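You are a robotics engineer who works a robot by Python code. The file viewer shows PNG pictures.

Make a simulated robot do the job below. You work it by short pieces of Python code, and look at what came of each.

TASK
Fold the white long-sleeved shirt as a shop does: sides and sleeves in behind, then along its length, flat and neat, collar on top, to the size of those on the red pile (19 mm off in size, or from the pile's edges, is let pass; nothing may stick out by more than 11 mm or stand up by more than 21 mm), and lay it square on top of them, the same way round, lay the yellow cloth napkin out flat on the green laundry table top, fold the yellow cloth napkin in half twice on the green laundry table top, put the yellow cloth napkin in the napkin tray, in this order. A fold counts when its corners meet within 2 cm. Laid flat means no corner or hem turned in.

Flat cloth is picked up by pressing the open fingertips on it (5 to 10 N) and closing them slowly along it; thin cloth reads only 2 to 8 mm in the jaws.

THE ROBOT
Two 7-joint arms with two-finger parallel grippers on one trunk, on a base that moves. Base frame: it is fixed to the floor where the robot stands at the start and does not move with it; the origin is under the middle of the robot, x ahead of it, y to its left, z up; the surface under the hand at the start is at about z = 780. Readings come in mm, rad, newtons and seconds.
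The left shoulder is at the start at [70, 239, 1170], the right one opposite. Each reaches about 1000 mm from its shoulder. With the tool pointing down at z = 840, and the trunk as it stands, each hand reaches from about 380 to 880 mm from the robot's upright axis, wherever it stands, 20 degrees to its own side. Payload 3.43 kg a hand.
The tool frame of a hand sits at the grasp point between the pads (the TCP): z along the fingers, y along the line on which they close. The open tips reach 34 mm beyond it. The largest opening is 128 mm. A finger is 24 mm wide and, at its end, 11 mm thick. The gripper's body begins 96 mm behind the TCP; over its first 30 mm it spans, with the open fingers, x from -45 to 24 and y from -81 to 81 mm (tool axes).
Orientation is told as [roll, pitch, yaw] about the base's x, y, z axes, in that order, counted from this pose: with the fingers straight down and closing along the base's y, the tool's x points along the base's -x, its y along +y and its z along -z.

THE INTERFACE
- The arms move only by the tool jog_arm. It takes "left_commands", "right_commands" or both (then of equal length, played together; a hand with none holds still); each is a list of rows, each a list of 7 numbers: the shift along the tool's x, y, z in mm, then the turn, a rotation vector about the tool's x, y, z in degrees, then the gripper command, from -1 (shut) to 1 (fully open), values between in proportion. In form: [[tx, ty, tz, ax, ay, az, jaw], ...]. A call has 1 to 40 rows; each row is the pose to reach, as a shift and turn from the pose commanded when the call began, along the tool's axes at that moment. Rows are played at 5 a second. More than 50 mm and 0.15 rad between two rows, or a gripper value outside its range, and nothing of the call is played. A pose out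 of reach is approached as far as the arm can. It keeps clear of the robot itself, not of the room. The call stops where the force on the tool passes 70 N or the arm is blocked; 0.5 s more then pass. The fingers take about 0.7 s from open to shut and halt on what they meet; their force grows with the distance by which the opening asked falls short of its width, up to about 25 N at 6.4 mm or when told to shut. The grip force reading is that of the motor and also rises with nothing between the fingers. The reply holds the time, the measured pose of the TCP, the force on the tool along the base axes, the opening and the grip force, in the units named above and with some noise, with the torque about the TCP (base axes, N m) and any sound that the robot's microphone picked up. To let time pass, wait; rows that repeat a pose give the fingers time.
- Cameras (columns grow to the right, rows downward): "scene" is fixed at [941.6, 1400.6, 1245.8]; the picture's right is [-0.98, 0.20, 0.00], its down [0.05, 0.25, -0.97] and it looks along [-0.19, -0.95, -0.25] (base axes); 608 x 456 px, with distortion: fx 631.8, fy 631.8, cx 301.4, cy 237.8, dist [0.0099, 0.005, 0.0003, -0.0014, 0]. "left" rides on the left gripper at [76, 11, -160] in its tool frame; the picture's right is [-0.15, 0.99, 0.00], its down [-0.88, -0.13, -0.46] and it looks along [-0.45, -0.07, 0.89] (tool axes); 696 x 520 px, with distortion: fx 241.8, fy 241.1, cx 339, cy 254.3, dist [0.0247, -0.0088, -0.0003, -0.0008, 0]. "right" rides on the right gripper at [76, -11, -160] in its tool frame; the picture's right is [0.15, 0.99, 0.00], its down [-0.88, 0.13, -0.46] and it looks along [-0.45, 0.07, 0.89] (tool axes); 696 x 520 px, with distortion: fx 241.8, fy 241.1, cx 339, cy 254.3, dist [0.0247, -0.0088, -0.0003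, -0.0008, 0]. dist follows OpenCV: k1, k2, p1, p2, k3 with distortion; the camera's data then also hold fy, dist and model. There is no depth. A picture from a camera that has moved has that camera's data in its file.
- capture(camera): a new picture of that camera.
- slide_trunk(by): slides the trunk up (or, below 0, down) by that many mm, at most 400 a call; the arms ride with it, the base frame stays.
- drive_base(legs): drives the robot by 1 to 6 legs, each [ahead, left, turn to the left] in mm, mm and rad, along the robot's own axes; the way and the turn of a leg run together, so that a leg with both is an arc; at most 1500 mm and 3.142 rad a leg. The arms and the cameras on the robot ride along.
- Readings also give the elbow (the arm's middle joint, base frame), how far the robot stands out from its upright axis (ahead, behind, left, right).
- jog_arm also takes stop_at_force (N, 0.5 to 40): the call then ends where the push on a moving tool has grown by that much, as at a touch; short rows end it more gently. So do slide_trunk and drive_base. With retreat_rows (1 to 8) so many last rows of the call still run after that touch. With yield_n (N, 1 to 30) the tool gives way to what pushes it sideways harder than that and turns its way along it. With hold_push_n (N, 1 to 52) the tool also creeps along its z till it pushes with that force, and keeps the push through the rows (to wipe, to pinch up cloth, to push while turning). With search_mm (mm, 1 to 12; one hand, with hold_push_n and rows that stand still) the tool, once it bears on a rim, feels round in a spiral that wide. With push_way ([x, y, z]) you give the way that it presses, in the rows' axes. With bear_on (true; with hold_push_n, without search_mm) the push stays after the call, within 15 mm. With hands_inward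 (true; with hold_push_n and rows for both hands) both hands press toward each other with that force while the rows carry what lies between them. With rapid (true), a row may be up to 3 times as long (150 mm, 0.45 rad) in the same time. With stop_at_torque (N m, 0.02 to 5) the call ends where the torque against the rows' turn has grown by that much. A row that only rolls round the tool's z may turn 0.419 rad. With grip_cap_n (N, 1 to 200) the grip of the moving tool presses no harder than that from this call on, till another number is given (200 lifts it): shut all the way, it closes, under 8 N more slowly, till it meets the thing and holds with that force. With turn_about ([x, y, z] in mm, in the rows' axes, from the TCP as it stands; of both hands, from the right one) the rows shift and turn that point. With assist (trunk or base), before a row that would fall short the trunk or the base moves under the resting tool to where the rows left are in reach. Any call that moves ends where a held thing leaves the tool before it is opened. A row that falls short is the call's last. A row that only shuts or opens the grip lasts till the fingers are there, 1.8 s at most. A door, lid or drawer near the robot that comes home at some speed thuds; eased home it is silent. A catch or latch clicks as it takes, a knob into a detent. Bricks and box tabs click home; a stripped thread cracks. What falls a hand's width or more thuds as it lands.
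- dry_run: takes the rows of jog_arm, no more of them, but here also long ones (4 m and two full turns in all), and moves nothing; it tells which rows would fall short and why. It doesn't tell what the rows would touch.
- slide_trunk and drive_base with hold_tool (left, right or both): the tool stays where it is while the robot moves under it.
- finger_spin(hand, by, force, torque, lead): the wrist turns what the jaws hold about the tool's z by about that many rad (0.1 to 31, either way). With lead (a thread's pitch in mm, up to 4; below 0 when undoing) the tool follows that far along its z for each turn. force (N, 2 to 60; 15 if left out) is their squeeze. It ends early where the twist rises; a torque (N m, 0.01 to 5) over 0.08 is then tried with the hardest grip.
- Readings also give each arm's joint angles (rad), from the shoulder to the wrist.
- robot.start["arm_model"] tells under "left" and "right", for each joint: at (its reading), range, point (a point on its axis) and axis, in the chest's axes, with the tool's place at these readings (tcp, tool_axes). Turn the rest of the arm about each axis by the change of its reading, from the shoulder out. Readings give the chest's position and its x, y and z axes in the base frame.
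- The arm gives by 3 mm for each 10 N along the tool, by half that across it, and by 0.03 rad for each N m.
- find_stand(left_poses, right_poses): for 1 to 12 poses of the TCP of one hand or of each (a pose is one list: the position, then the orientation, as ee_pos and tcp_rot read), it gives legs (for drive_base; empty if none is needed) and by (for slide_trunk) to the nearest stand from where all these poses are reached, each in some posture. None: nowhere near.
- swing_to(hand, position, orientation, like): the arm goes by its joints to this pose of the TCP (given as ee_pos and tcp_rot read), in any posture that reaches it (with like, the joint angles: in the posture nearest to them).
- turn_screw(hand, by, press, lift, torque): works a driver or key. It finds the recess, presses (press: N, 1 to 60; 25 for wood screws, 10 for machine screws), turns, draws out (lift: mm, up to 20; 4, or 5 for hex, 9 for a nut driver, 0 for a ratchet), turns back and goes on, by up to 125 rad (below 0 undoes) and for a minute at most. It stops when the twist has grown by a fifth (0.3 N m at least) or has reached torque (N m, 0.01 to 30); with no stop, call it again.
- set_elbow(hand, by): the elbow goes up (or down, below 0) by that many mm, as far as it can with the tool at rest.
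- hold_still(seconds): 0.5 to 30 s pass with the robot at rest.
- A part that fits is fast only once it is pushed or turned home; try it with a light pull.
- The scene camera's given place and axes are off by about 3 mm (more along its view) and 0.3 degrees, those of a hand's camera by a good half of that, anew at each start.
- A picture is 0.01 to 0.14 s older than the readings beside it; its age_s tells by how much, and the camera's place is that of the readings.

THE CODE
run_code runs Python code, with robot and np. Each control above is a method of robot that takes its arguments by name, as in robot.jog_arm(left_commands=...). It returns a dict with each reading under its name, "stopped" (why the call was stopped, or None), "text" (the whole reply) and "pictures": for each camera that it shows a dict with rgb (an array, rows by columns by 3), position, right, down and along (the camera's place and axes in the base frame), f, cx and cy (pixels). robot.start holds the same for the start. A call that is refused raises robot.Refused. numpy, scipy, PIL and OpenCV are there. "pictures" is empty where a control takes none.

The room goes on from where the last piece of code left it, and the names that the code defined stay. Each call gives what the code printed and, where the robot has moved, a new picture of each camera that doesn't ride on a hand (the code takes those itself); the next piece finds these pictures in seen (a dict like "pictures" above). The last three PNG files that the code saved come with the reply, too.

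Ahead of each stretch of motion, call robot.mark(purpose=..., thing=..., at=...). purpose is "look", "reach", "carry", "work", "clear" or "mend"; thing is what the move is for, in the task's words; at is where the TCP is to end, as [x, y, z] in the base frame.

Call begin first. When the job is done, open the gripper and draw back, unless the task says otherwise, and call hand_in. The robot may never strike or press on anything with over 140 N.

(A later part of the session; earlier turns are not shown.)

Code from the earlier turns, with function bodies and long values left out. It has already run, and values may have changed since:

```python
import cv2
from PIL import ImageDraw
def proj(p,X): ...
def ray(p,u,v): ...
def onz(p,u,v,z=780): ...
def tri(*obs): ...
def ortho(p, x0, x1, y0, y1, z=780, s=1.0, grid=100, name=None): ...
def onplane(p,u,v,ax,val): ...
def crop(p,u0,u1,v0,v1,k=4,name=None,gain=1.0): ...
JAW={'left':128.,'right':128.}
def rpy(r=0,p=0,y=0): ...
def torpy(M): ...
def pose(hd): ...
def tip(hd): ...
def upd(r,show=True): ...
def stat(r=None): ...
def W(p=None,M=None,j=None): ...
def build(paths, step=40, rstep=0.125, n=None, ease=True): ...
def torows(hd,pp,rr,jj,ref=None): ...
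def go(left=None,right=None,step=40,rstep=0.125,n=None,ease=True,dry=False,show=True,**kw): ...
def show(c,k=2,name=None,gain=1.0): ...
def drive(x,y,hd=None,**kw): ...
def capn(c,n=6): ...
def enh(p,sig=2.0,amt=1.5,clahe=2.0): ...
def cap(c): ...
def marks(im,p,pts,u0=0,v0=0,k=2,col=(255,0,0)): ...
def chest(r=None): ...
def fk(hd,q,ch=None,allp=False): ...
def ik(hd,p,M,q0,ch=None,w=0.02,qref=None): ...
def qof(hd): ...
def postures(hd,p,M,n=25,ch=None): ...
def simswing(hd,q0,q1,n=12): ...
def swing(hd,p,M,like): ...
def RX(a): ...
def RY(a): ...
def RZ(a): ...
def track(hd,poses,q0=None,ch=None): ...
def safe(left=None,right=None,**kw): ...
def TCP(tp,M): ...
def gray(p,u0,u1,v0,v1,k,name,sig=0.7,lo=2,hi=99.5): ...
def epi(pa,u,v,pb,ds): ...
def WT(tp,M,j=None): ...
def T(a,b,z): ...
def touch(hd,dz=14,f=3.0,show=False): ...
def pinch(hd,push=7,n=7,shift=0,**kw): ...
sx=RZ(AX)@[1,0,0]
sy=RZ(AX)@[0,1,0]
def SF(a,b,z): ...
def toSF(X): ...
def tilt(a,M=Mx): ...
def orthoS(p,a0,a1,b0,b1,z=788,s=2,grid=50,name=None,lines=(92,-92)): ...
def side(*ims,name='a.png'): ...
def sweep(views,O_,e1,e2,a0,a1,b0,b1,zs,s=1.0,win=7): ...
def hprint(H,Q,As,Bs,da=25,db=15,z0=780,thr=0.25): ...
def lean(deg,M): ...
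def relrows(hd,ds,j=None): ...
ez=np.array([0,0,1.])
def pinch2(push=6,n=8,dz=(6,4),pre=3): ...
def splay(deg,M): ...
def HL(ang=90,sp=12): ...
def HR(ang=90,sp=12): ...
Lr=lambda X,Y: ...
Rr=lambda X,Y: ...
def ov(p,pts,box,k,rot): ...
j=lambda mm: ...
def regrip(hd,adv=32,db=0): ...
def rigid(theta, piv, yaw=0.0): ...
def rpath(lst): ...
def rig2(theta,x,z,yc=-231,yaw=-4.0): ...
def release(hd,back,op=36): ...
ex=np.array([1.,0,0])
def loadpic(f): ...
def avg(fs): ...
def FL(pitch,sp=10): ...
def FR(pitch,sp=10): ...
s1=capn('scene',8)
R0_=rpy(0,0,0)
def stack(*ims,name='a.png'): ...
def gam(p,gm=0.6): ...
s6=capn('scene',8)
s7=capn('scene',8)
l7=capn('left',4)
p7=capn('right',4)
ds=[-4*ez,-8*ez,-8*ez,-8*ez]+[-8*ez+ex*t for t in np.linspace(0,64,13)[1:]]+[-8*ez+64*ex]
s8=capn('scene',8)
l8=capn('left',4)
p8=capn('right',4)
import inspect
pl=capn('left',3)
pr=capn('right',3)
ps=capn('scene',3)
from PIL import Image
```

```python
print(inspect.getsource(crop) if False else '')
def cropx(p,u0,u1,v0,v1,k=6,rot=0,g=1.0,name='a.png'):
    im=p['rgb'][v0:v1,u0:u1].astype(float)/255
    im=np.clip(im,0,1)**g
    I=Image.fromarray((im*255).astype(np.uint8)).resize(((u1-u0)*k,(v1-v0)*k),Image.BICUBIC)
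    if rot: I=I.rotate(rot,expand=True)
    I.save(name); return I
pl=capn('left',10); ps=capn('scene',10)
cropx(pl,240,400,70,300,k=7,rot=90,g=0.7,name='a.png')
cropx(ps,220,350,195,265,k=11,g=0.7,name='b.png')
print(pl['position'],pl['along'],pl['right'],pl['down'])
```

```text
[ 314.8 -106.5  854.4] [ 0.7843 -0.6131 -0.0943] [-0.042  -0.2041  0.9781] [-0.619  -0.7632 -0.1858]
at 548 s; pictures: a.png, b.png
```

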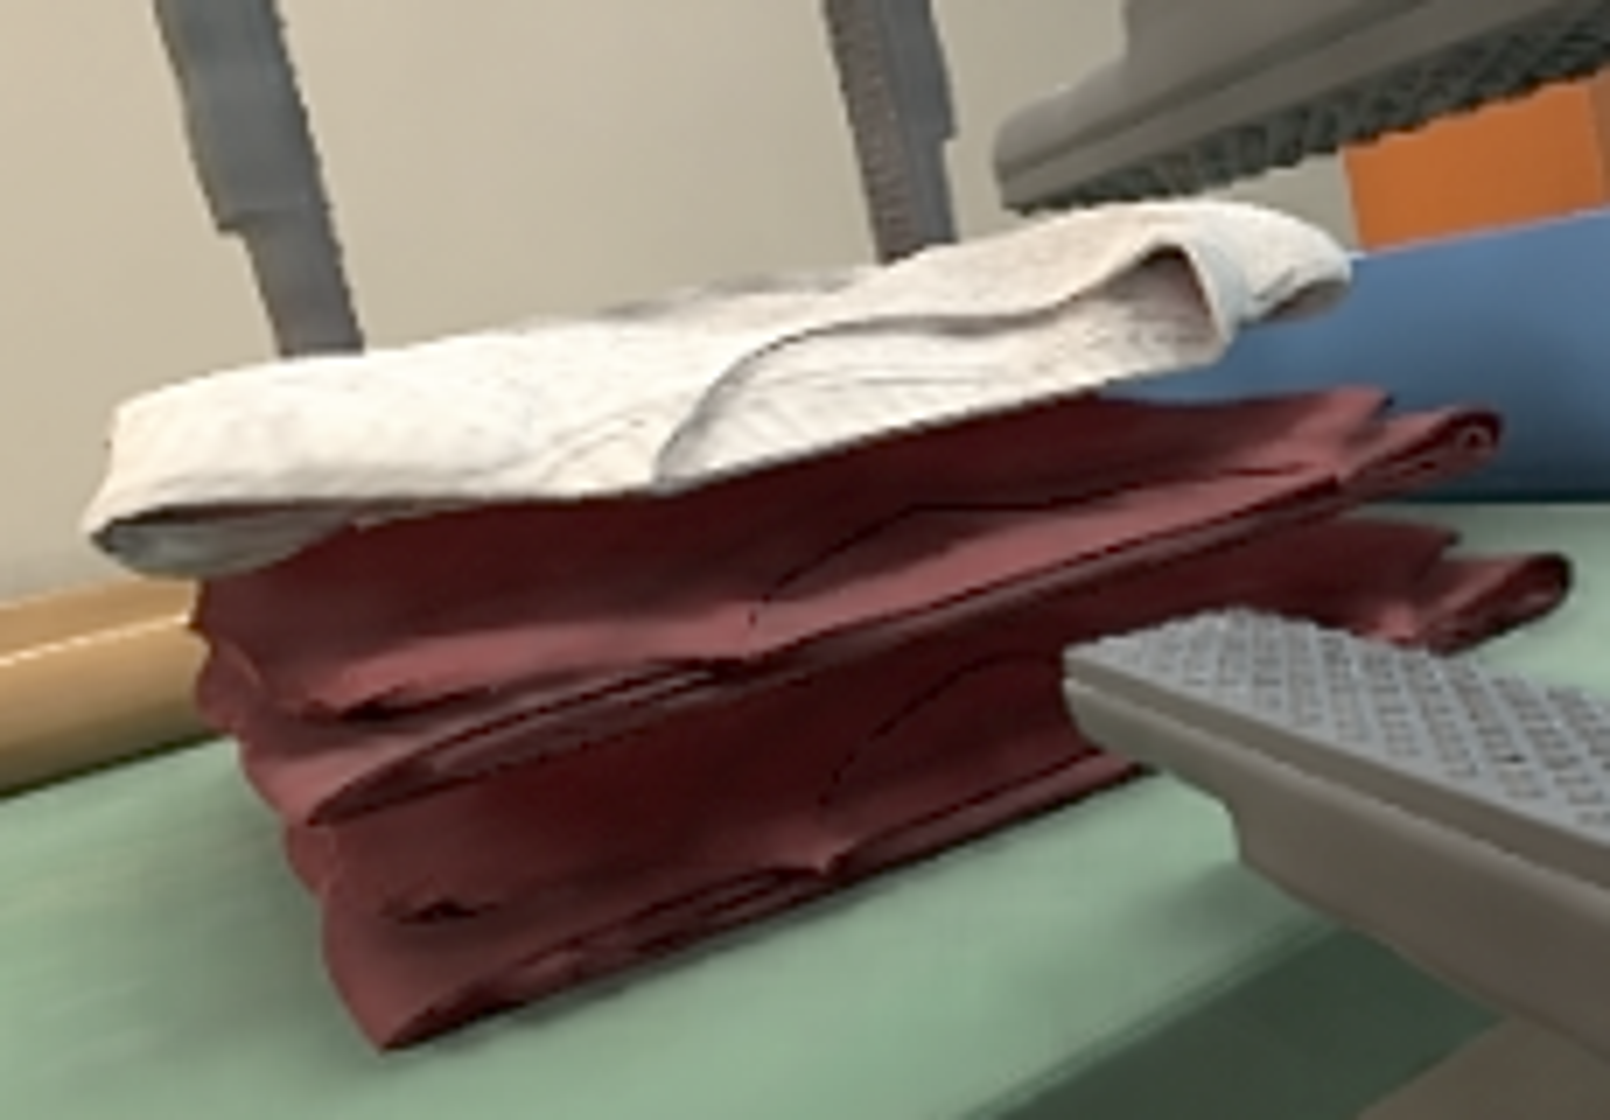

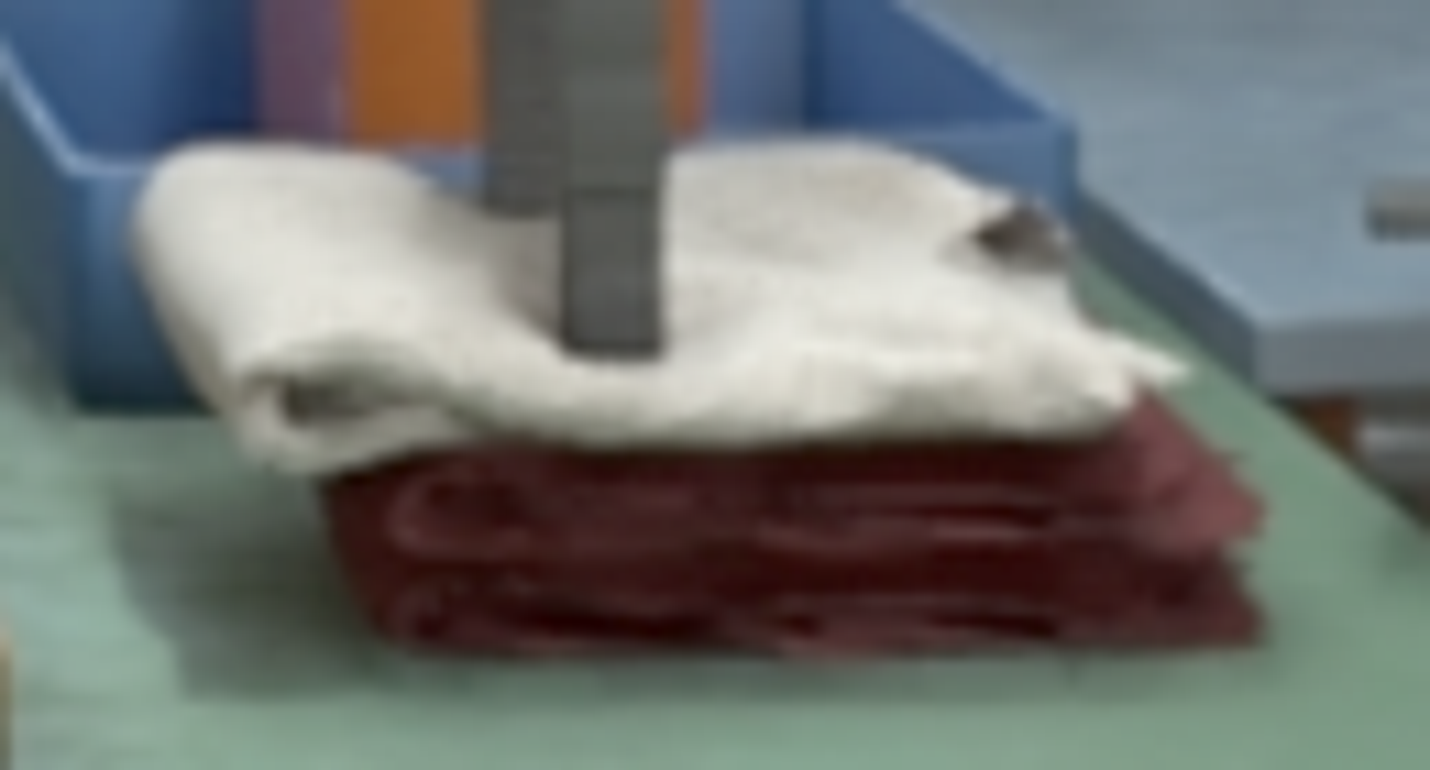

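```python
def ony(p,u,v,y):
    o,d=ray(p,u,v) if isinstance(ray(p,u,v),tuple) else (np.array(p['position']),ray(p,u,v))
    return o+d*(y-o[1])/d[1]
for nm,(U,V),y in [('fold left',(228,410),-130),('fold right',(135,215),-330),('pile far left bottom',(385,635),-133),('pile near left',(1262,635),-133),('left corner',(1135,400),-120),('collar tip L',(1188,372),-178),('fingerL tip',(612,357),-168)]:
    print(nm, ony(ps,220+U/11-0.5,195+V/11-0.5,y).round(1))
print(np.round(relrows('right',[[5,0,0],[10,0,0]],116),2))
print(JAW)
```

```text
fold left [ 781.4 -130.   861.5]
fold right [ 782.9 -330.   863.5]
pile far left bottom [ 746.1 -133.   805.5]
pile near left [ 537.2 -133.   793.8]
left corner [ 571.9 -120.   856. ]
collar tip L [ 544.8 -178.   847.5]
fingerL tip [ 686.8 -168.   860.3]
[[ -5.    -0.    -0.06   0.     0.     0.     0.81]
 [-10.    -0.    -0.13   0.     0.     0.     0.81]]
{'left': 50.0, 'right': 116.0}
at 548 s; pictures: none, as the robot has not moved
```

```python
robot.mark(purpose='mend',thing='white long-sleeved shirt',at=[705,-232,884])
r=upd(robot.jog_arm(right_commands=relrows('right',[[3,0,0],[7,0,0],[11,0,0],[15,0,0],[18,0,0]],116),hold_push_n=5))
pl=capn('left',6); pr=capn('right',6); ps=capn('scene',6)
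ortho(pr,500,720,-370,-90,z=850,s=4,grid=20,name='a.png')
cropx(ps,220,350,195,265,k=11,g=0.7,name='b.png')
cropx(pl,240,400,70,300,k=6,rot=90,g=0.7,name='c.png')
```

```text
t 549.3 stopped: None base [-28.9, -184.1, -0.028] chestz 1205.9
  left [457.9, -210.5, 837.2] [90.0, 3.6, -101.3] F [0.1, 0.1, 0.4] open 50.7 gf 0.0 elb [396.6, 103.3, 950.8]
  right [706.6, -230.2, 884.4] [-0.3, 0.6, 0.1] F [-3.2, -0.3, 5.2] open 115.5 gf 0.1 elb [457.9, -462.9, 1129.5]
  > right joints allow a turn about the tool's z of: [2.269, -3.84]
at 551 s; pictures: scene, a.png, b.png, c.png
```

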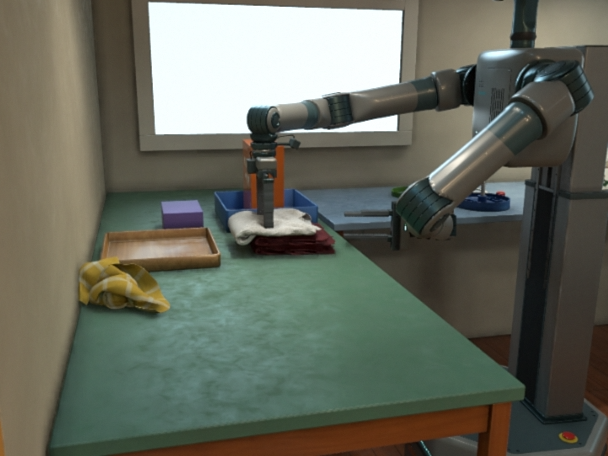

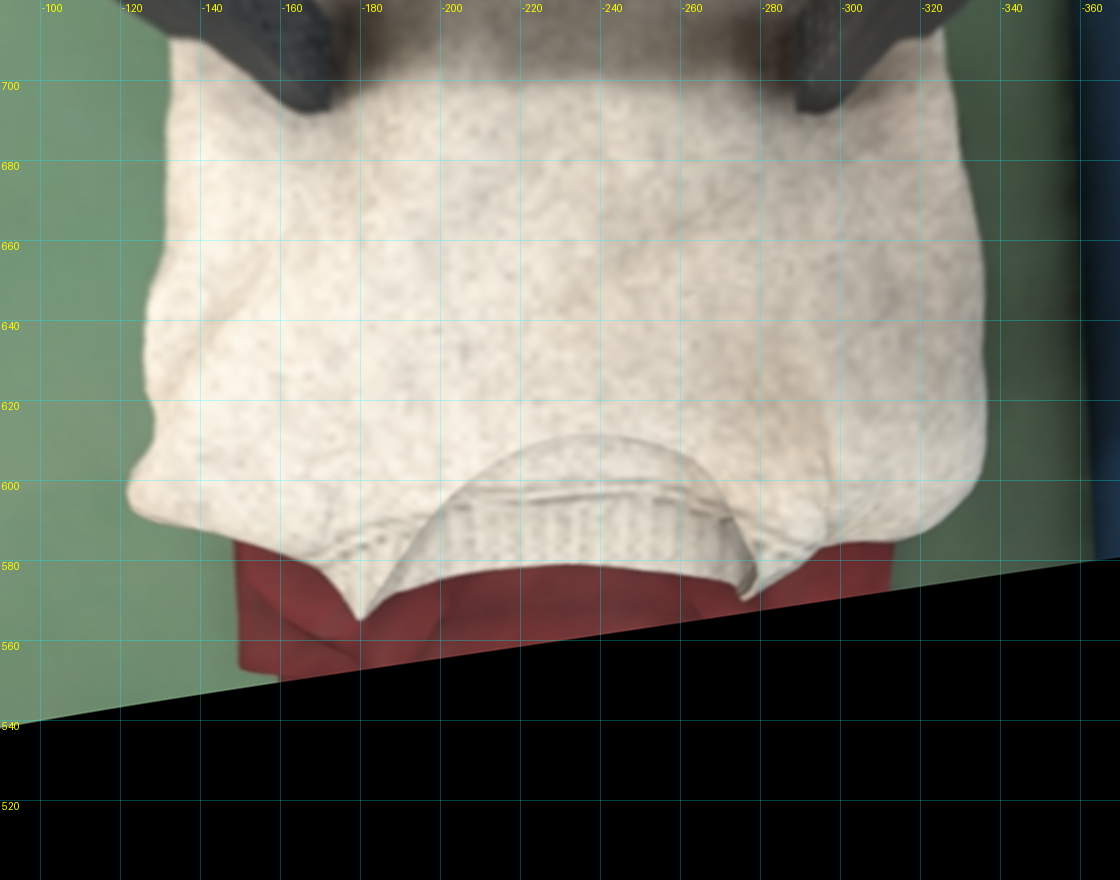

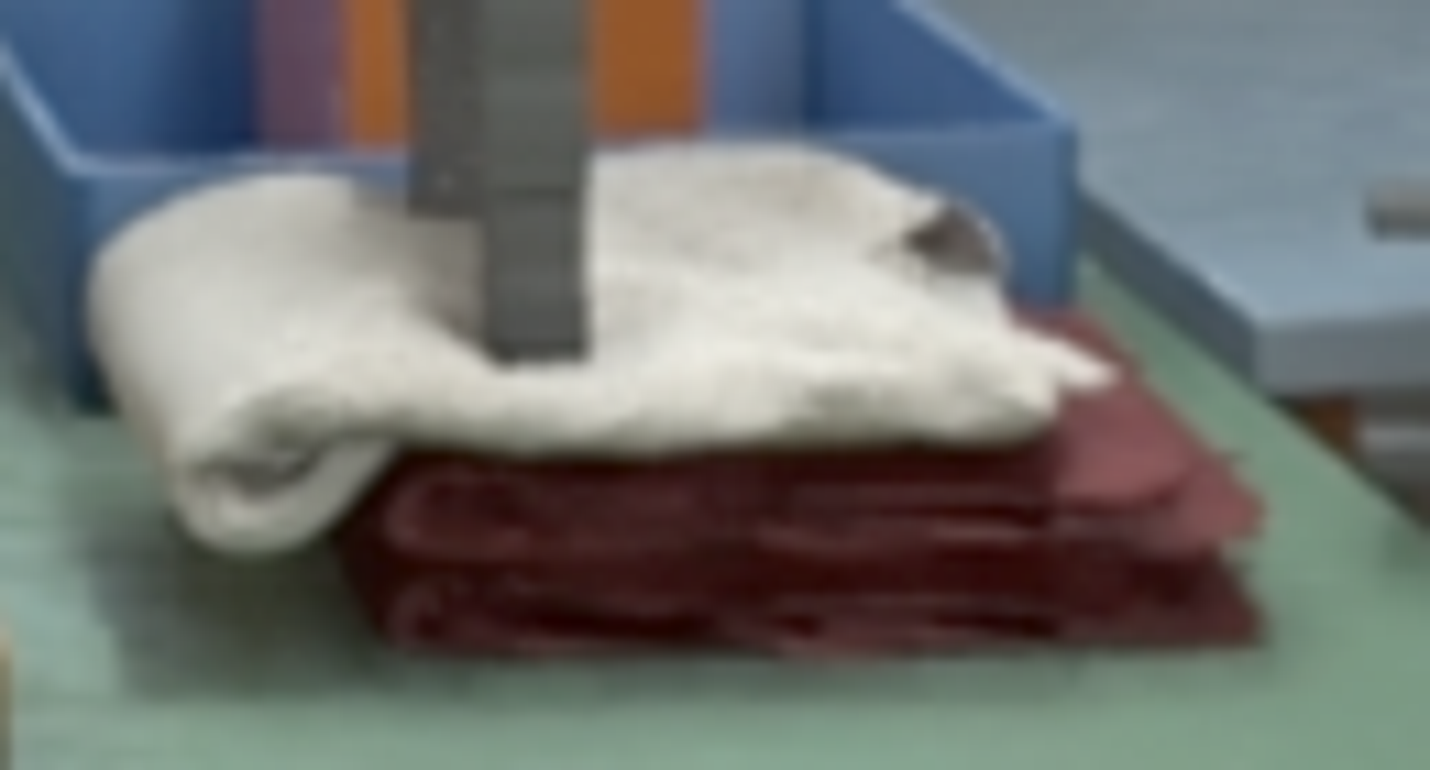

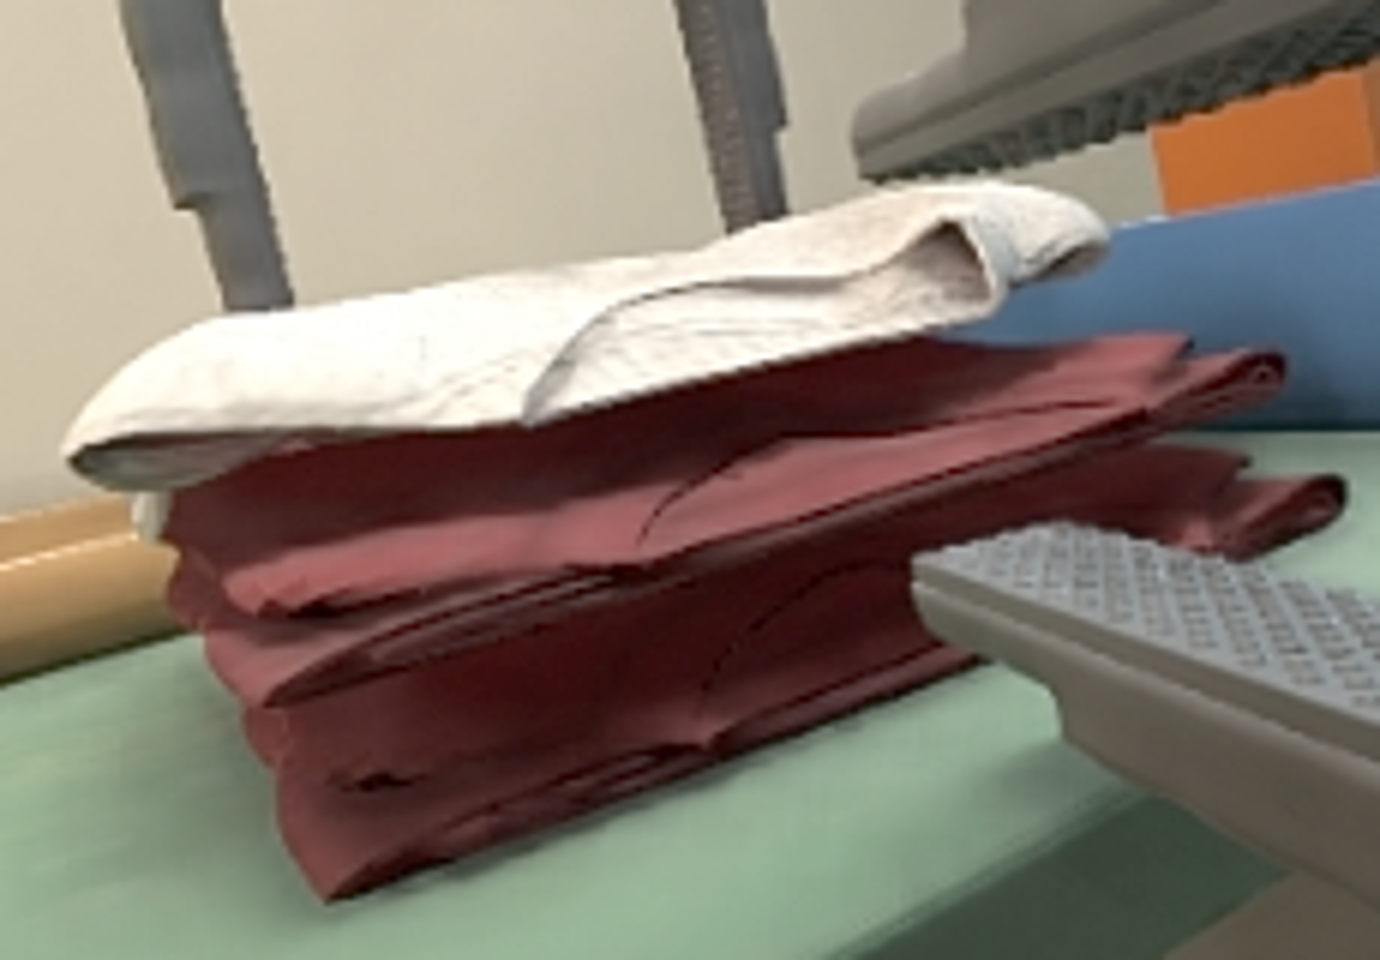

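```python
p,M=pose('left')
camoff=np.array([76,11,-160.])
for pit in (0,-10,-14,-18,10,14):
    M2=FL(pit,15); print(pit, (p+M2@camoff).round(0), M2[:,2].round(2))
pl_hi=pl; ps_prev=ps
```

```text
0 [ 316. -105.  853.] [ 0.98 -0.2  -0.  ]
-10 [ 315. -105.  825.] [ 0.97 -0.19  0.17]
-14 [ 317. -106.  814.] [ 0.95 -0.19  0.24]
-18 [ 319. -106.  803.] [ 0.93 -0.19  0.31]
10 [ 321. -106.  881.] [ 0.97 -0.19 -0.17]
14 [ 324. -107.  891.] [ 0.95 -0.19 -0.24]
at 551 s; pictures: none, as the robot has not moved
```

```python
robot.mark(purpose='look',thing='white long-sleeved shirt',at=[460,-211,837])
safe(left=W([460,-211,837],FL(-14,15),50))
pl=capn('left',10)
cropx(pl,290,470,60,300,k=7,rot=90,g=0.55,name='c.png')
print(pl['position'])
```

```text
dry 3 every row is in reach
t 552.9 stopped: None base [-28.9, -184.1, -0.028] chestz 1202.4
  left [460.8, -211.4, 836.5] [104.2, 3.8, -100.6] F [0.6, -0.3, -0.7] open 50.7 gf 0.1 elb [357.8, 119.5, 907.8]
  right [707.0, -230.1, 884.5] [-0.3, 0.5, 0.1] F [-4.0, -0.4, 4.0] open 115.5 gf 0.1 elb [461.8, -461.7, 1125.1]
  > left joints allow a turn about the tool's z of: [3.142, -2.967]
[ 320.66 -106.46  814.13]
at 555 s; pictures: scene, c.png
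```

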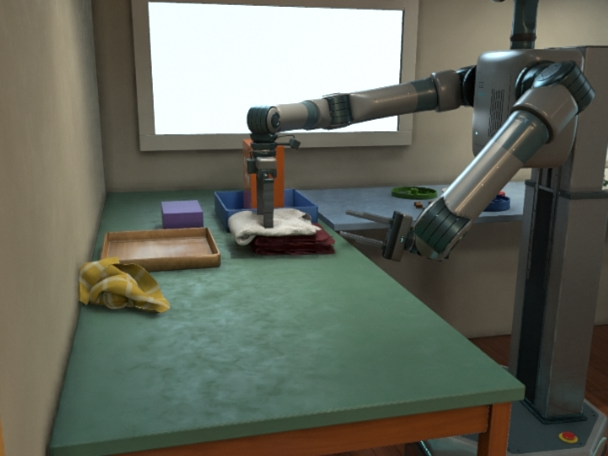

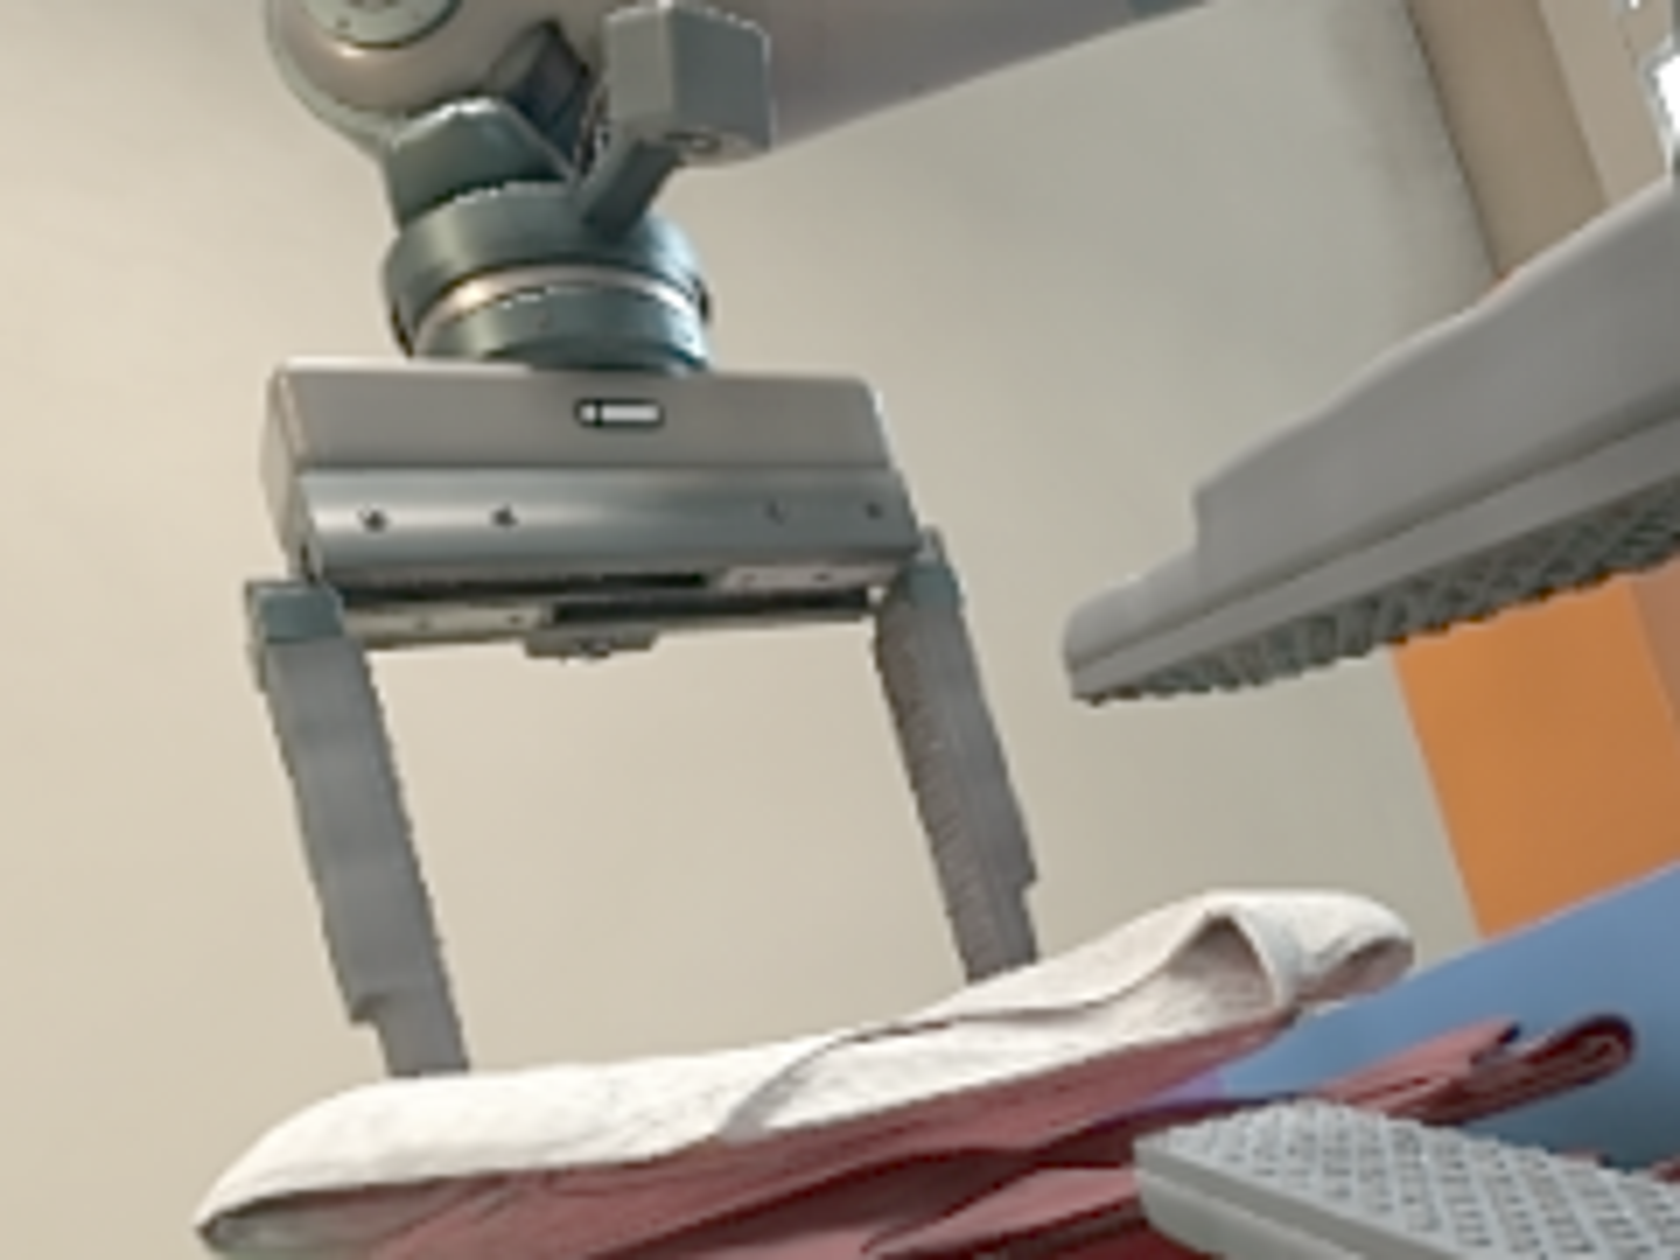

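```python
pl=capn('left',24)
def rect_view(p,look,up=(0,0,1),fov=40,w=1600,h=600,g=0.6,name='a.png',lo=0,hi=255,marks=None):
    a=np.array(look,float)-p['position']; a/=np.linalg.norm(a)
    r_=np.cross(a,up); r_/=np.linalg.norm(r_); d_=np.cross(a,r_)
    f=w/2/np.tan(np.radians(fov/2))
    U,V=np.meshgrid(np.arange(w)-w/2,np.arange(h)-h/2)
    X=p['position']+300*(a+U[...,None]/f*r_+V[...,None]/f*d_)
    uv=proj(p,X).astype(np.float32)
    im=cv2.remap(p['rgb'],uv[...,0],uv[...,1],cv2.INTER_CUBIC).astype(float)
    im=(np.clip((im-lo)/(hi-lo),0,1)**g*255).astype(np.uint8).copy()
    q=dict(position=p['position'],along=a,right=r_,down=d_,f=f,fy=f,cx=w/2,cy=h/2,dist=[0,0,0,0,0],rgb=im)
    if marks is not None:
        for X,c in marks:
            u,v=proj(q,np.array(X,float)); cv2.circle(im,(int(u),int(v)),2,c,-1)
    Image.fromarray(im).save(name); return q
q=rect_view(pl,(600,-230,838),fov=44,name='a.png',hi=190,g=0.7)
mk=[((x,y,839),c) for x,c in [(560,(0,0,255)),(580,(0,255,255)),(600,(0,255,0)),(620,(255,255,0)),(640,(255,0,255))] for y in range(-330,-125,20)]
q=rect_view(pl,(600,-230,838),fov=44,name='b.png',hi=190,g=0.7,marks=mk)
stack(Image.open('a.png'),Image.open('b.png'),name='c.png') if False else None
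```

```text
at 555 s; pictures: a.png, b.png
```

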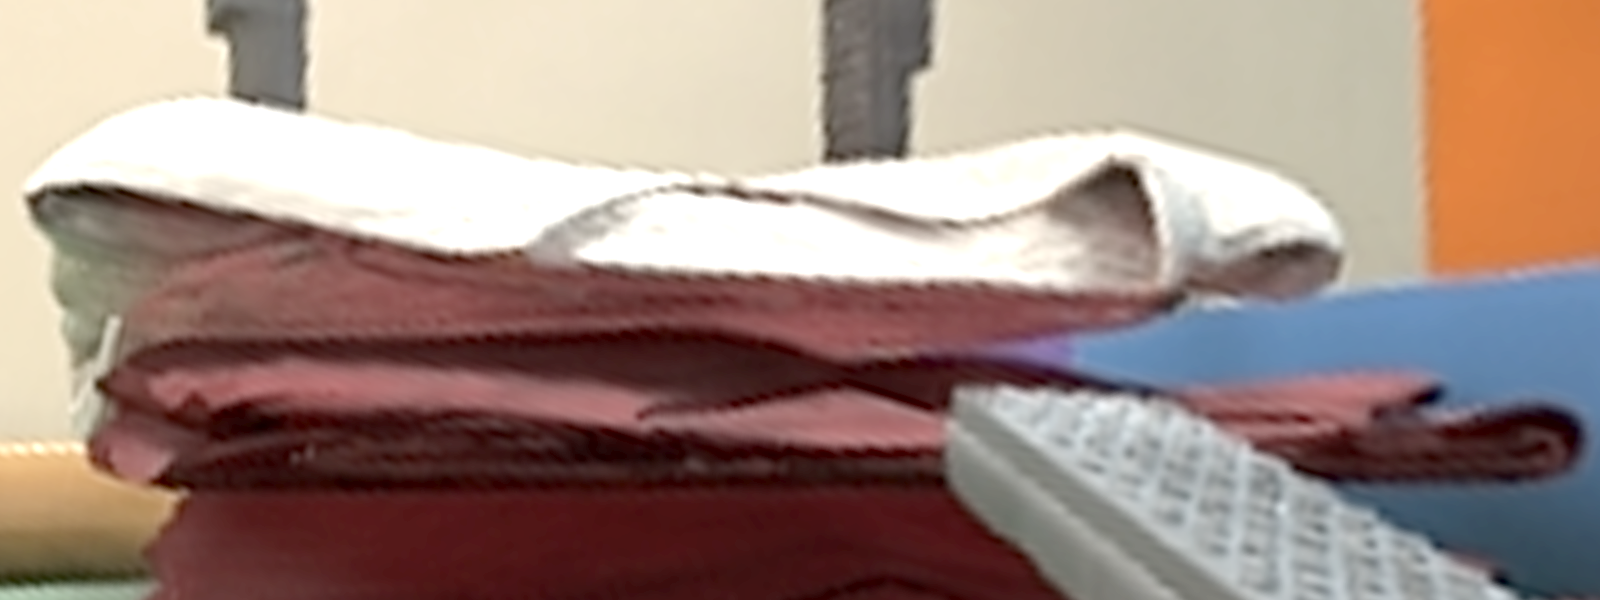

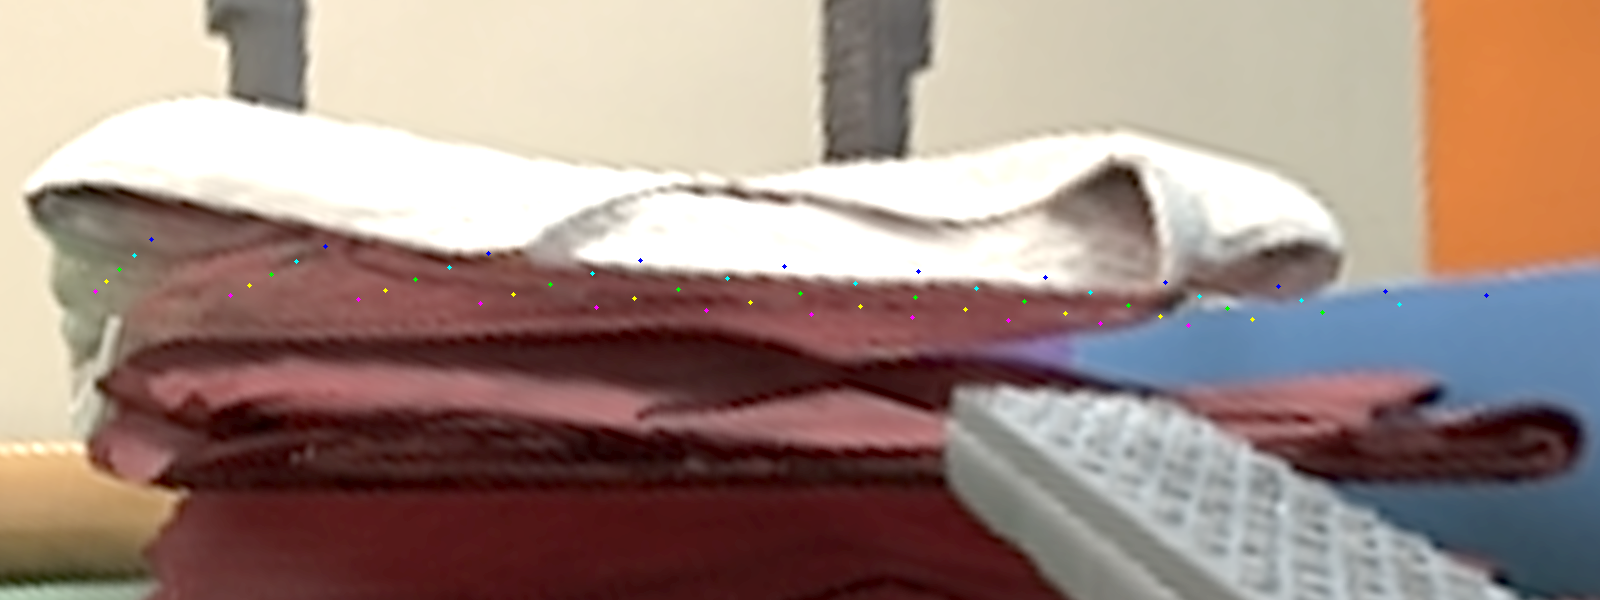

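```python
q=rect_view(pl,(600,-230,838),fov=44,name='a.png',hi=255,g=1.0,h=260)
im=q['rgb'].astype(float)
g=im[...,0]*0.5+im[...,1]*0.5
g=np.clip((g-25)/(95-25),0,1)*255
I=Image.fromarray(g.astype(np.uint8)).resize((1600,1040),Image.BICUBIC).convert('RGB')
A=np.array(I)
for X,c in mk:
    u,v=proj(q,np.array(X,float)); cv2.circle(A,(int(u),int(v*4)),3,c,-1)
Image.fromarray(A).save('a.png')
```

```text
at 555 s; pictures: a.png
```

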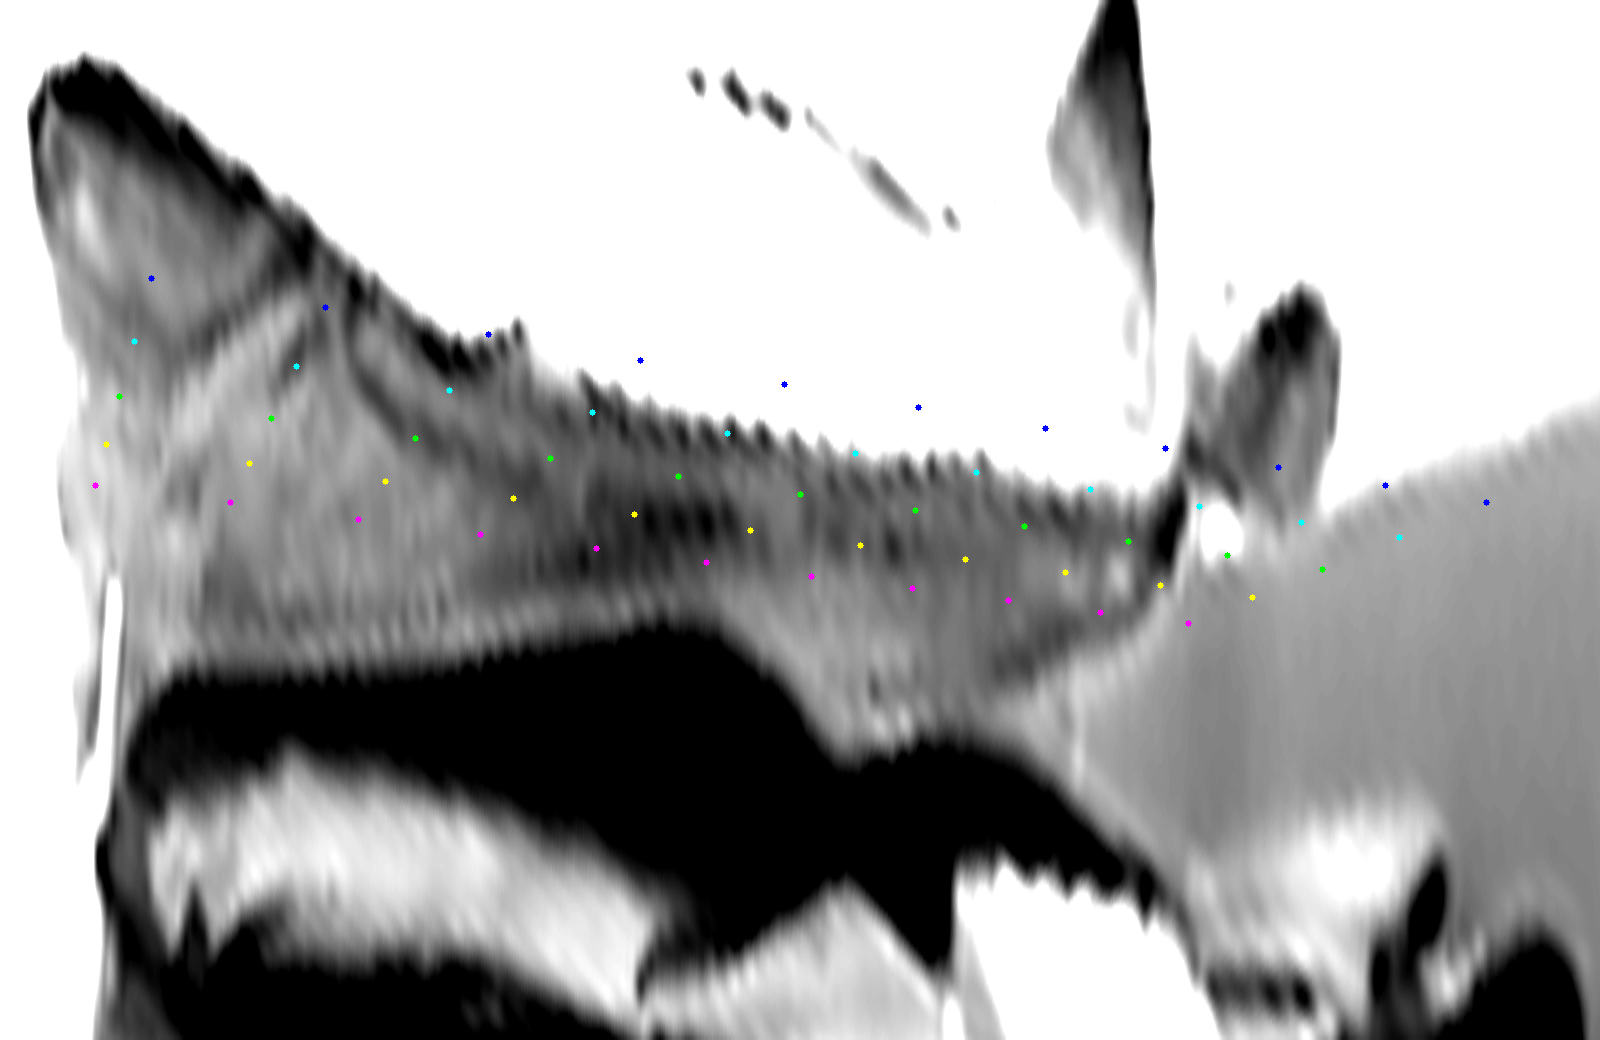

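```python
import os
fs=sorted(os.listdir('pics'),key=lambda f:os.path.getmtime('pics/'+f)); print(len(fs)); print(fs[-60:])
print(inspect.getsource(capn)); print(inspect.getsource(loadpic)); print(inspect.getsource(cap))
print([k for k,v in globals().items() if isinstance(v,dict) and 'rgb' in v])
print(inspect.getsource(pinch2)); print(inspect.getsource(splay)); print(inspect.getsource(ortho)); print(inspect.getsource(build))
print(sx,sy)
```

```text
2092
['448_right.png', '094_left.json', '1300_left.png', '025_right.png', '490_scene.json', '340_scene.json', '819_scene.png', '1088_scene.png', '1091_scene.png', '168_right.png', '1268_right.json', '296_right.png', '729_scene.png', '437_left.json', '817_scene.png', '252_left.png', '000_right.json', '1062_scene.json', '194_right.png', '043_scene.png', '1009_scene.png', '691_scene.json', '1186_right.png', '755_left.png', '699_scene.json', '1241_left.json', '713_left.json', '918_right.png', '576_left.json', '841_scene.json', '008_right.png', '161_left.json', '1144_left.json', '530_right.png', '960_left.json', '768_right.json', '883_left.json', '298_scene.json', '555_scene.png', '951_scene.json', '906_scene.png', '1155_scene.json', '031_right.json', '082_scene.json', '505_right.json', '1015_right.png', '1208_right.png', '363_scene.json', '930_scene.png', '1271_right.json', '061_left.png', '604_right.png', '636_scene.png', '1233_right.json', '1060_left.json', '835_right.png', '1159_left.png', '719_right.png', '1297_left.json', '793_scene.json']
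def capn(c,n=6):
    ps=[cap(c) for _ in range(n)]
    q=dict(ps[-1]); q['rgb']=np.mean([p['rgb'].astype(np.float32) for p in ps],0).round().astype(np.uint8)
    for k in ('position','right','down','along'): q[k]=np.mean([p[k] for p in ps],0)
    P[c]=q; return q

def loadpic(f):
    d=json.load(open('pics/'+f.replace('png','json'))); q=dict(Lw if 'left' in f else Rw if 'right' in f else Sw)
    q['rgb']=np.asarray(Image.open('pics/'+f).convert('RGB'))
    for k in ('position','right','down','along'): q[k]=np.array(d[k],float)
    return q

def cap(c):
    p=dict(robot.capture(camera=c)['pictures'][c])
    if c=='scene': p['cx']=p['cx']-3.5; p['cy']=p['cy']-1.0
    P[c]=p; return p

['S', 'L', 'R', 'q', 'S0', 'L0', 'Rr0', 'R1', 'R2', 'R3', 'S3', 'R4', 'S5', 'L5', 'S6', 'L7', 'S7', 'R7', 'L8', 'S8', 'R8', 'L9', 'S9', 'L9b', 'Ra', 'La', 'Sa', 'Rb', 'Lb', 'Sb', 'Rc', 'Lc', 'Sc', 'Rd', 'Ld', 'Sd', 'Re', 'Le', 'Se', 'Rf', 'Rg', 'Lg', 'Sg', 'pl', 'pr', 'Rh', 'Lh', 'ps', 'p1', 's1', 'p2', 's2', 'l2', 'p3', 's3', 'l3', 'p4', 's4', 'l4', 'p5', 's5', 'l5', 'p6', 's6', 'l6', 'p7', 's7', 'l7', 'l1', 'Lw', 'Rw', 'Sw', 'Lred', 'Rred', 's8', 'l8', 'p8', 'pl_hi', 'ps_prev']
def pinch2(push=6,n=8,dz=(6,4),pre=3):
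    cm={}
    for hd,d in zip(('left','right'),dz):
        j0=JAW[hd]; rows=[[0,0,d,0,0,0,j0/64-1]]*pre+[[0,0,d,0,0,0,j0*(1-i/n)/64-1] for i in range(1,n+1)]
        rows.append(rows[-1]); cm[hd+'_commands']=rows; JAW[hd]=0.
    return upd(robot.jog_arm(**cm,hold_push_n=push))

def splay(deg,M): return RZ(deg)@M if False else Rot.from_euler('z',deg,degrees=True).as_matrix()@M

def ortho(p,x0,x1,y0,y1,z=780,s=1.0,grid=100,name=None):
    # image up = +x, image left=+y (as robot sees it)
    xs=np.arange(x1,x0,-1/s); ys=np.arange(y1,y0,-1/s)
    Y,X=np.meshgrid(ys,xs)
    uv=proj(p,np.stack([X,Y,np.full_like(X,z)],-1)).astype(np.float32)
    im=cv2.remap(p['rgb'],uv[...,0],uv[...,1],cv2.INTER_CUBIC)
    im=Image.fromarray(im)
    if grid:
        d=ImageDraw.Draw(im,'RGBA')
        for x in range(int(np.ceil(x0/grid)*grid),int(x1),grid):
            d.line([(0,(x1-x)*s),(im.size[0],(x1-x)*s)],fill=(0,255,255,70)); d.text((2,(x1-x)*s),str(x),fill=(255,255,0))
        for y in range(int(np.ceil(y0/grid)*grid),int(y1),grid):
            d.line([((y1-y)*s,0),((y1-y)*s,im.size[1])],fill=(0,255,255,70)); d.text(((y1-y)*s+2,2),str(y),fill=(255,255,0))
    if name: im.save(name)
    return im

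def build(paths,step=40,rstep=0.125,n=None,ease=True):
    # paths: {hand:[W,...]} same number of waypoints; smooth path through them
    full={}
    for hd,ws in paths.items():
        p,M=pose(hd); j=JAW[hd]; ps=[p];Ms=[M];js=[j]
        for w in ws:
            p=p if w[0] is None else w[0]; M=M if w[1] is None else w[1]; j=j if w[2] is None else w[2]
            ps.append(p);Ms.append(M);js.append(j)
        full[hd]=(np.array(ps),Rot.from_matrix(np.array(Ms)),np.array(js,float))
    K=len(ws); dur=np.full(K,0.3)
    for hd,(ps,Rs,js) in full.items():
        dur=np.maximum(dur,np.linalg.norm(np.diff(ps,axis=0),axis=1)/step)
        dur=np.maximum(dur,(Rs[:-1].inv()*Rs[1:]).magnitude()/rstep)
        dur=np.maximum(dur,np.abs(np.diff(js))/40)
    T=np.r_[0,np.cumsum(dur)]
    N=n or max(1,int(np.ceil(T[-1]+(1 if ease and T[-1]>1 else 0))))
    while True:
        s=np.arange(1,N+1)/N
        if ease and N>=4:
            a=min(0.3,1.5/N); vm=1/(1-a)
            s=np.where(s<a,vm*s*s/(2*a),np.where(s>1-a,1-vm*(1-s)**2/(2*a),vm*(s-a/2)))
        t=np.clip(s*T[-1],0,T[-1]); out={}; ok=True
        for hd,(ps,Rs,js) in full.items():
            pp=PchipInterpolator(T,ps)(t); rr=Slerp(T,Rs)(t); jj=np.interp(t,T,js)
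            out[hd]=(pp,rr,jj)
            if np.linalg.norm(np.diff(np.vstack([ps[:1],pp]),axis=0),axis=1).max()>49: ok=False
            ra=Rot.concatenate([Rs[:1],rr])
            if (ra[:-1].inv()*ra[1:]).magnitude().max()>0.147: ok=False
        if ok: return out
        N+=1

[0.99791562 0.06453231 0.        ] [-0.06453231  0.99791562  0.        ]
at 555 s; pictures: none, as the robot has not moved
```

```python
import json
idx=sorted([(int(f.split('_')[0]),f) for f in fs if f.endswith('scene.png')])
print(idx[-1], json.load(open('pics/'+idx[-1][1].replace('png','json'))).keys())
def sideo(p,x0,x1,z0,z1,y,s=4,grid=20,g=0.7):
    xs=np.arange(x1,x0,-1/s); zs=np.arange(z1,z0,-1/s); X,Z=np.meshgrid(xs,zs)
    uv=proj(p,np.stack([X,np.full_like(X,y),Z],-1)).astype(np.float32)
    im=cv2.remap(p['rgb'],uv[...,0],uv[...,1],cv2.INTER_CUBIC)
    im=Image.fromarray(((im/255.)**g*255).astype(np.uint8)); d=ImageDraw.Draw(im,'RGBA')
    for x in range(int(np.ceil(x0/grid)*grid),int(x1),grid):
        d.line([((x1-x)*s,0),((x1-x)*s,im.size[1])],fill=(0,255,255,60)); d.text(((x1-x)*s+2,2),str(x),fill=(255,255,0))
    for z in range(int(np.ceil(z0/grid)*grid),int(z1),grid):
        d.line([(0,(z1-z)*s),(im.size[0],(z1-z)*s)],fill=(0,255,255,60)); d.text((2,(z1-z)*s),str(z),fill=(255,255,0))
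    return im
# distinct scene pics
sel=[];last=None
for i,f in idx[-260:]:
    a=np.asarray(Image.open('pics/'+f).convert('L').resize((152,114)),float)
    if last is None or (np.abs(a-last)>14).sum()>6: sel.append(f)
    last=a
print(len(sel),sel)
ims=[Image.open('pics/'+f).convert('RGB').crop((180,20,420,280)) for f in sel[-24:]]
Wd=Image.new('RGB',(240*6,260*4))
for k,(im,f) in enumerate(zip(ims,sel[-24:])):
    ImageDraw.Draw(im).text((2,2),f,fill=(255,0,0)); Wd.paste(im,(240*(k%6),260*(k//6)))
Wd.save('a.png')
ps=capn('scene',10)
sideo(ps,500,840,770,920,-133,s=4).save('b.png')
```

```text
(1291, '1291_scene.png') dict_keys(['position', 'right', 'down', 'along', 'f', 'cx', 'cy', 'fy', 'dist', 'model', 'age_s'])
47 ['533_scene.png', '544_scene.png', '555_scene.png', '570_scene.png', '608_scene.png', '625_scene.png', '634_scene.png', '676_scene.png', '691_scene.png', '706_scene.png', '722_scene.png', '736_scene.png', '742_scene.png', '752_scene.png', '766_scene.png', '780_scene.png', '786_scene.png', '795_scene.png', '805_scene.png', '817_scene.png', '829_scene.png', '841_scene.png', '884_scene.png', '891_scene.png', '902_scene.png', '911_scene.png', '914_scene.png', '926_scene.png', '945_scene.png', '962_scene.png', '976_scene.png', '991_scene.png', '1004_scene.png', '1009_scene.png', '1036_scene.png', '1044_scene.png', '1061_scene.png', '1085_scene.png', '1097_scene.png', '1115_scene.png', '1133_scene.png', '1151_scene.png', '1169_scene.png', '1193_scene.png', '1213_scene.png', '1272_scene.png', '1291_scene.png']
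at 555 s; pictures: a.png, b.png
```

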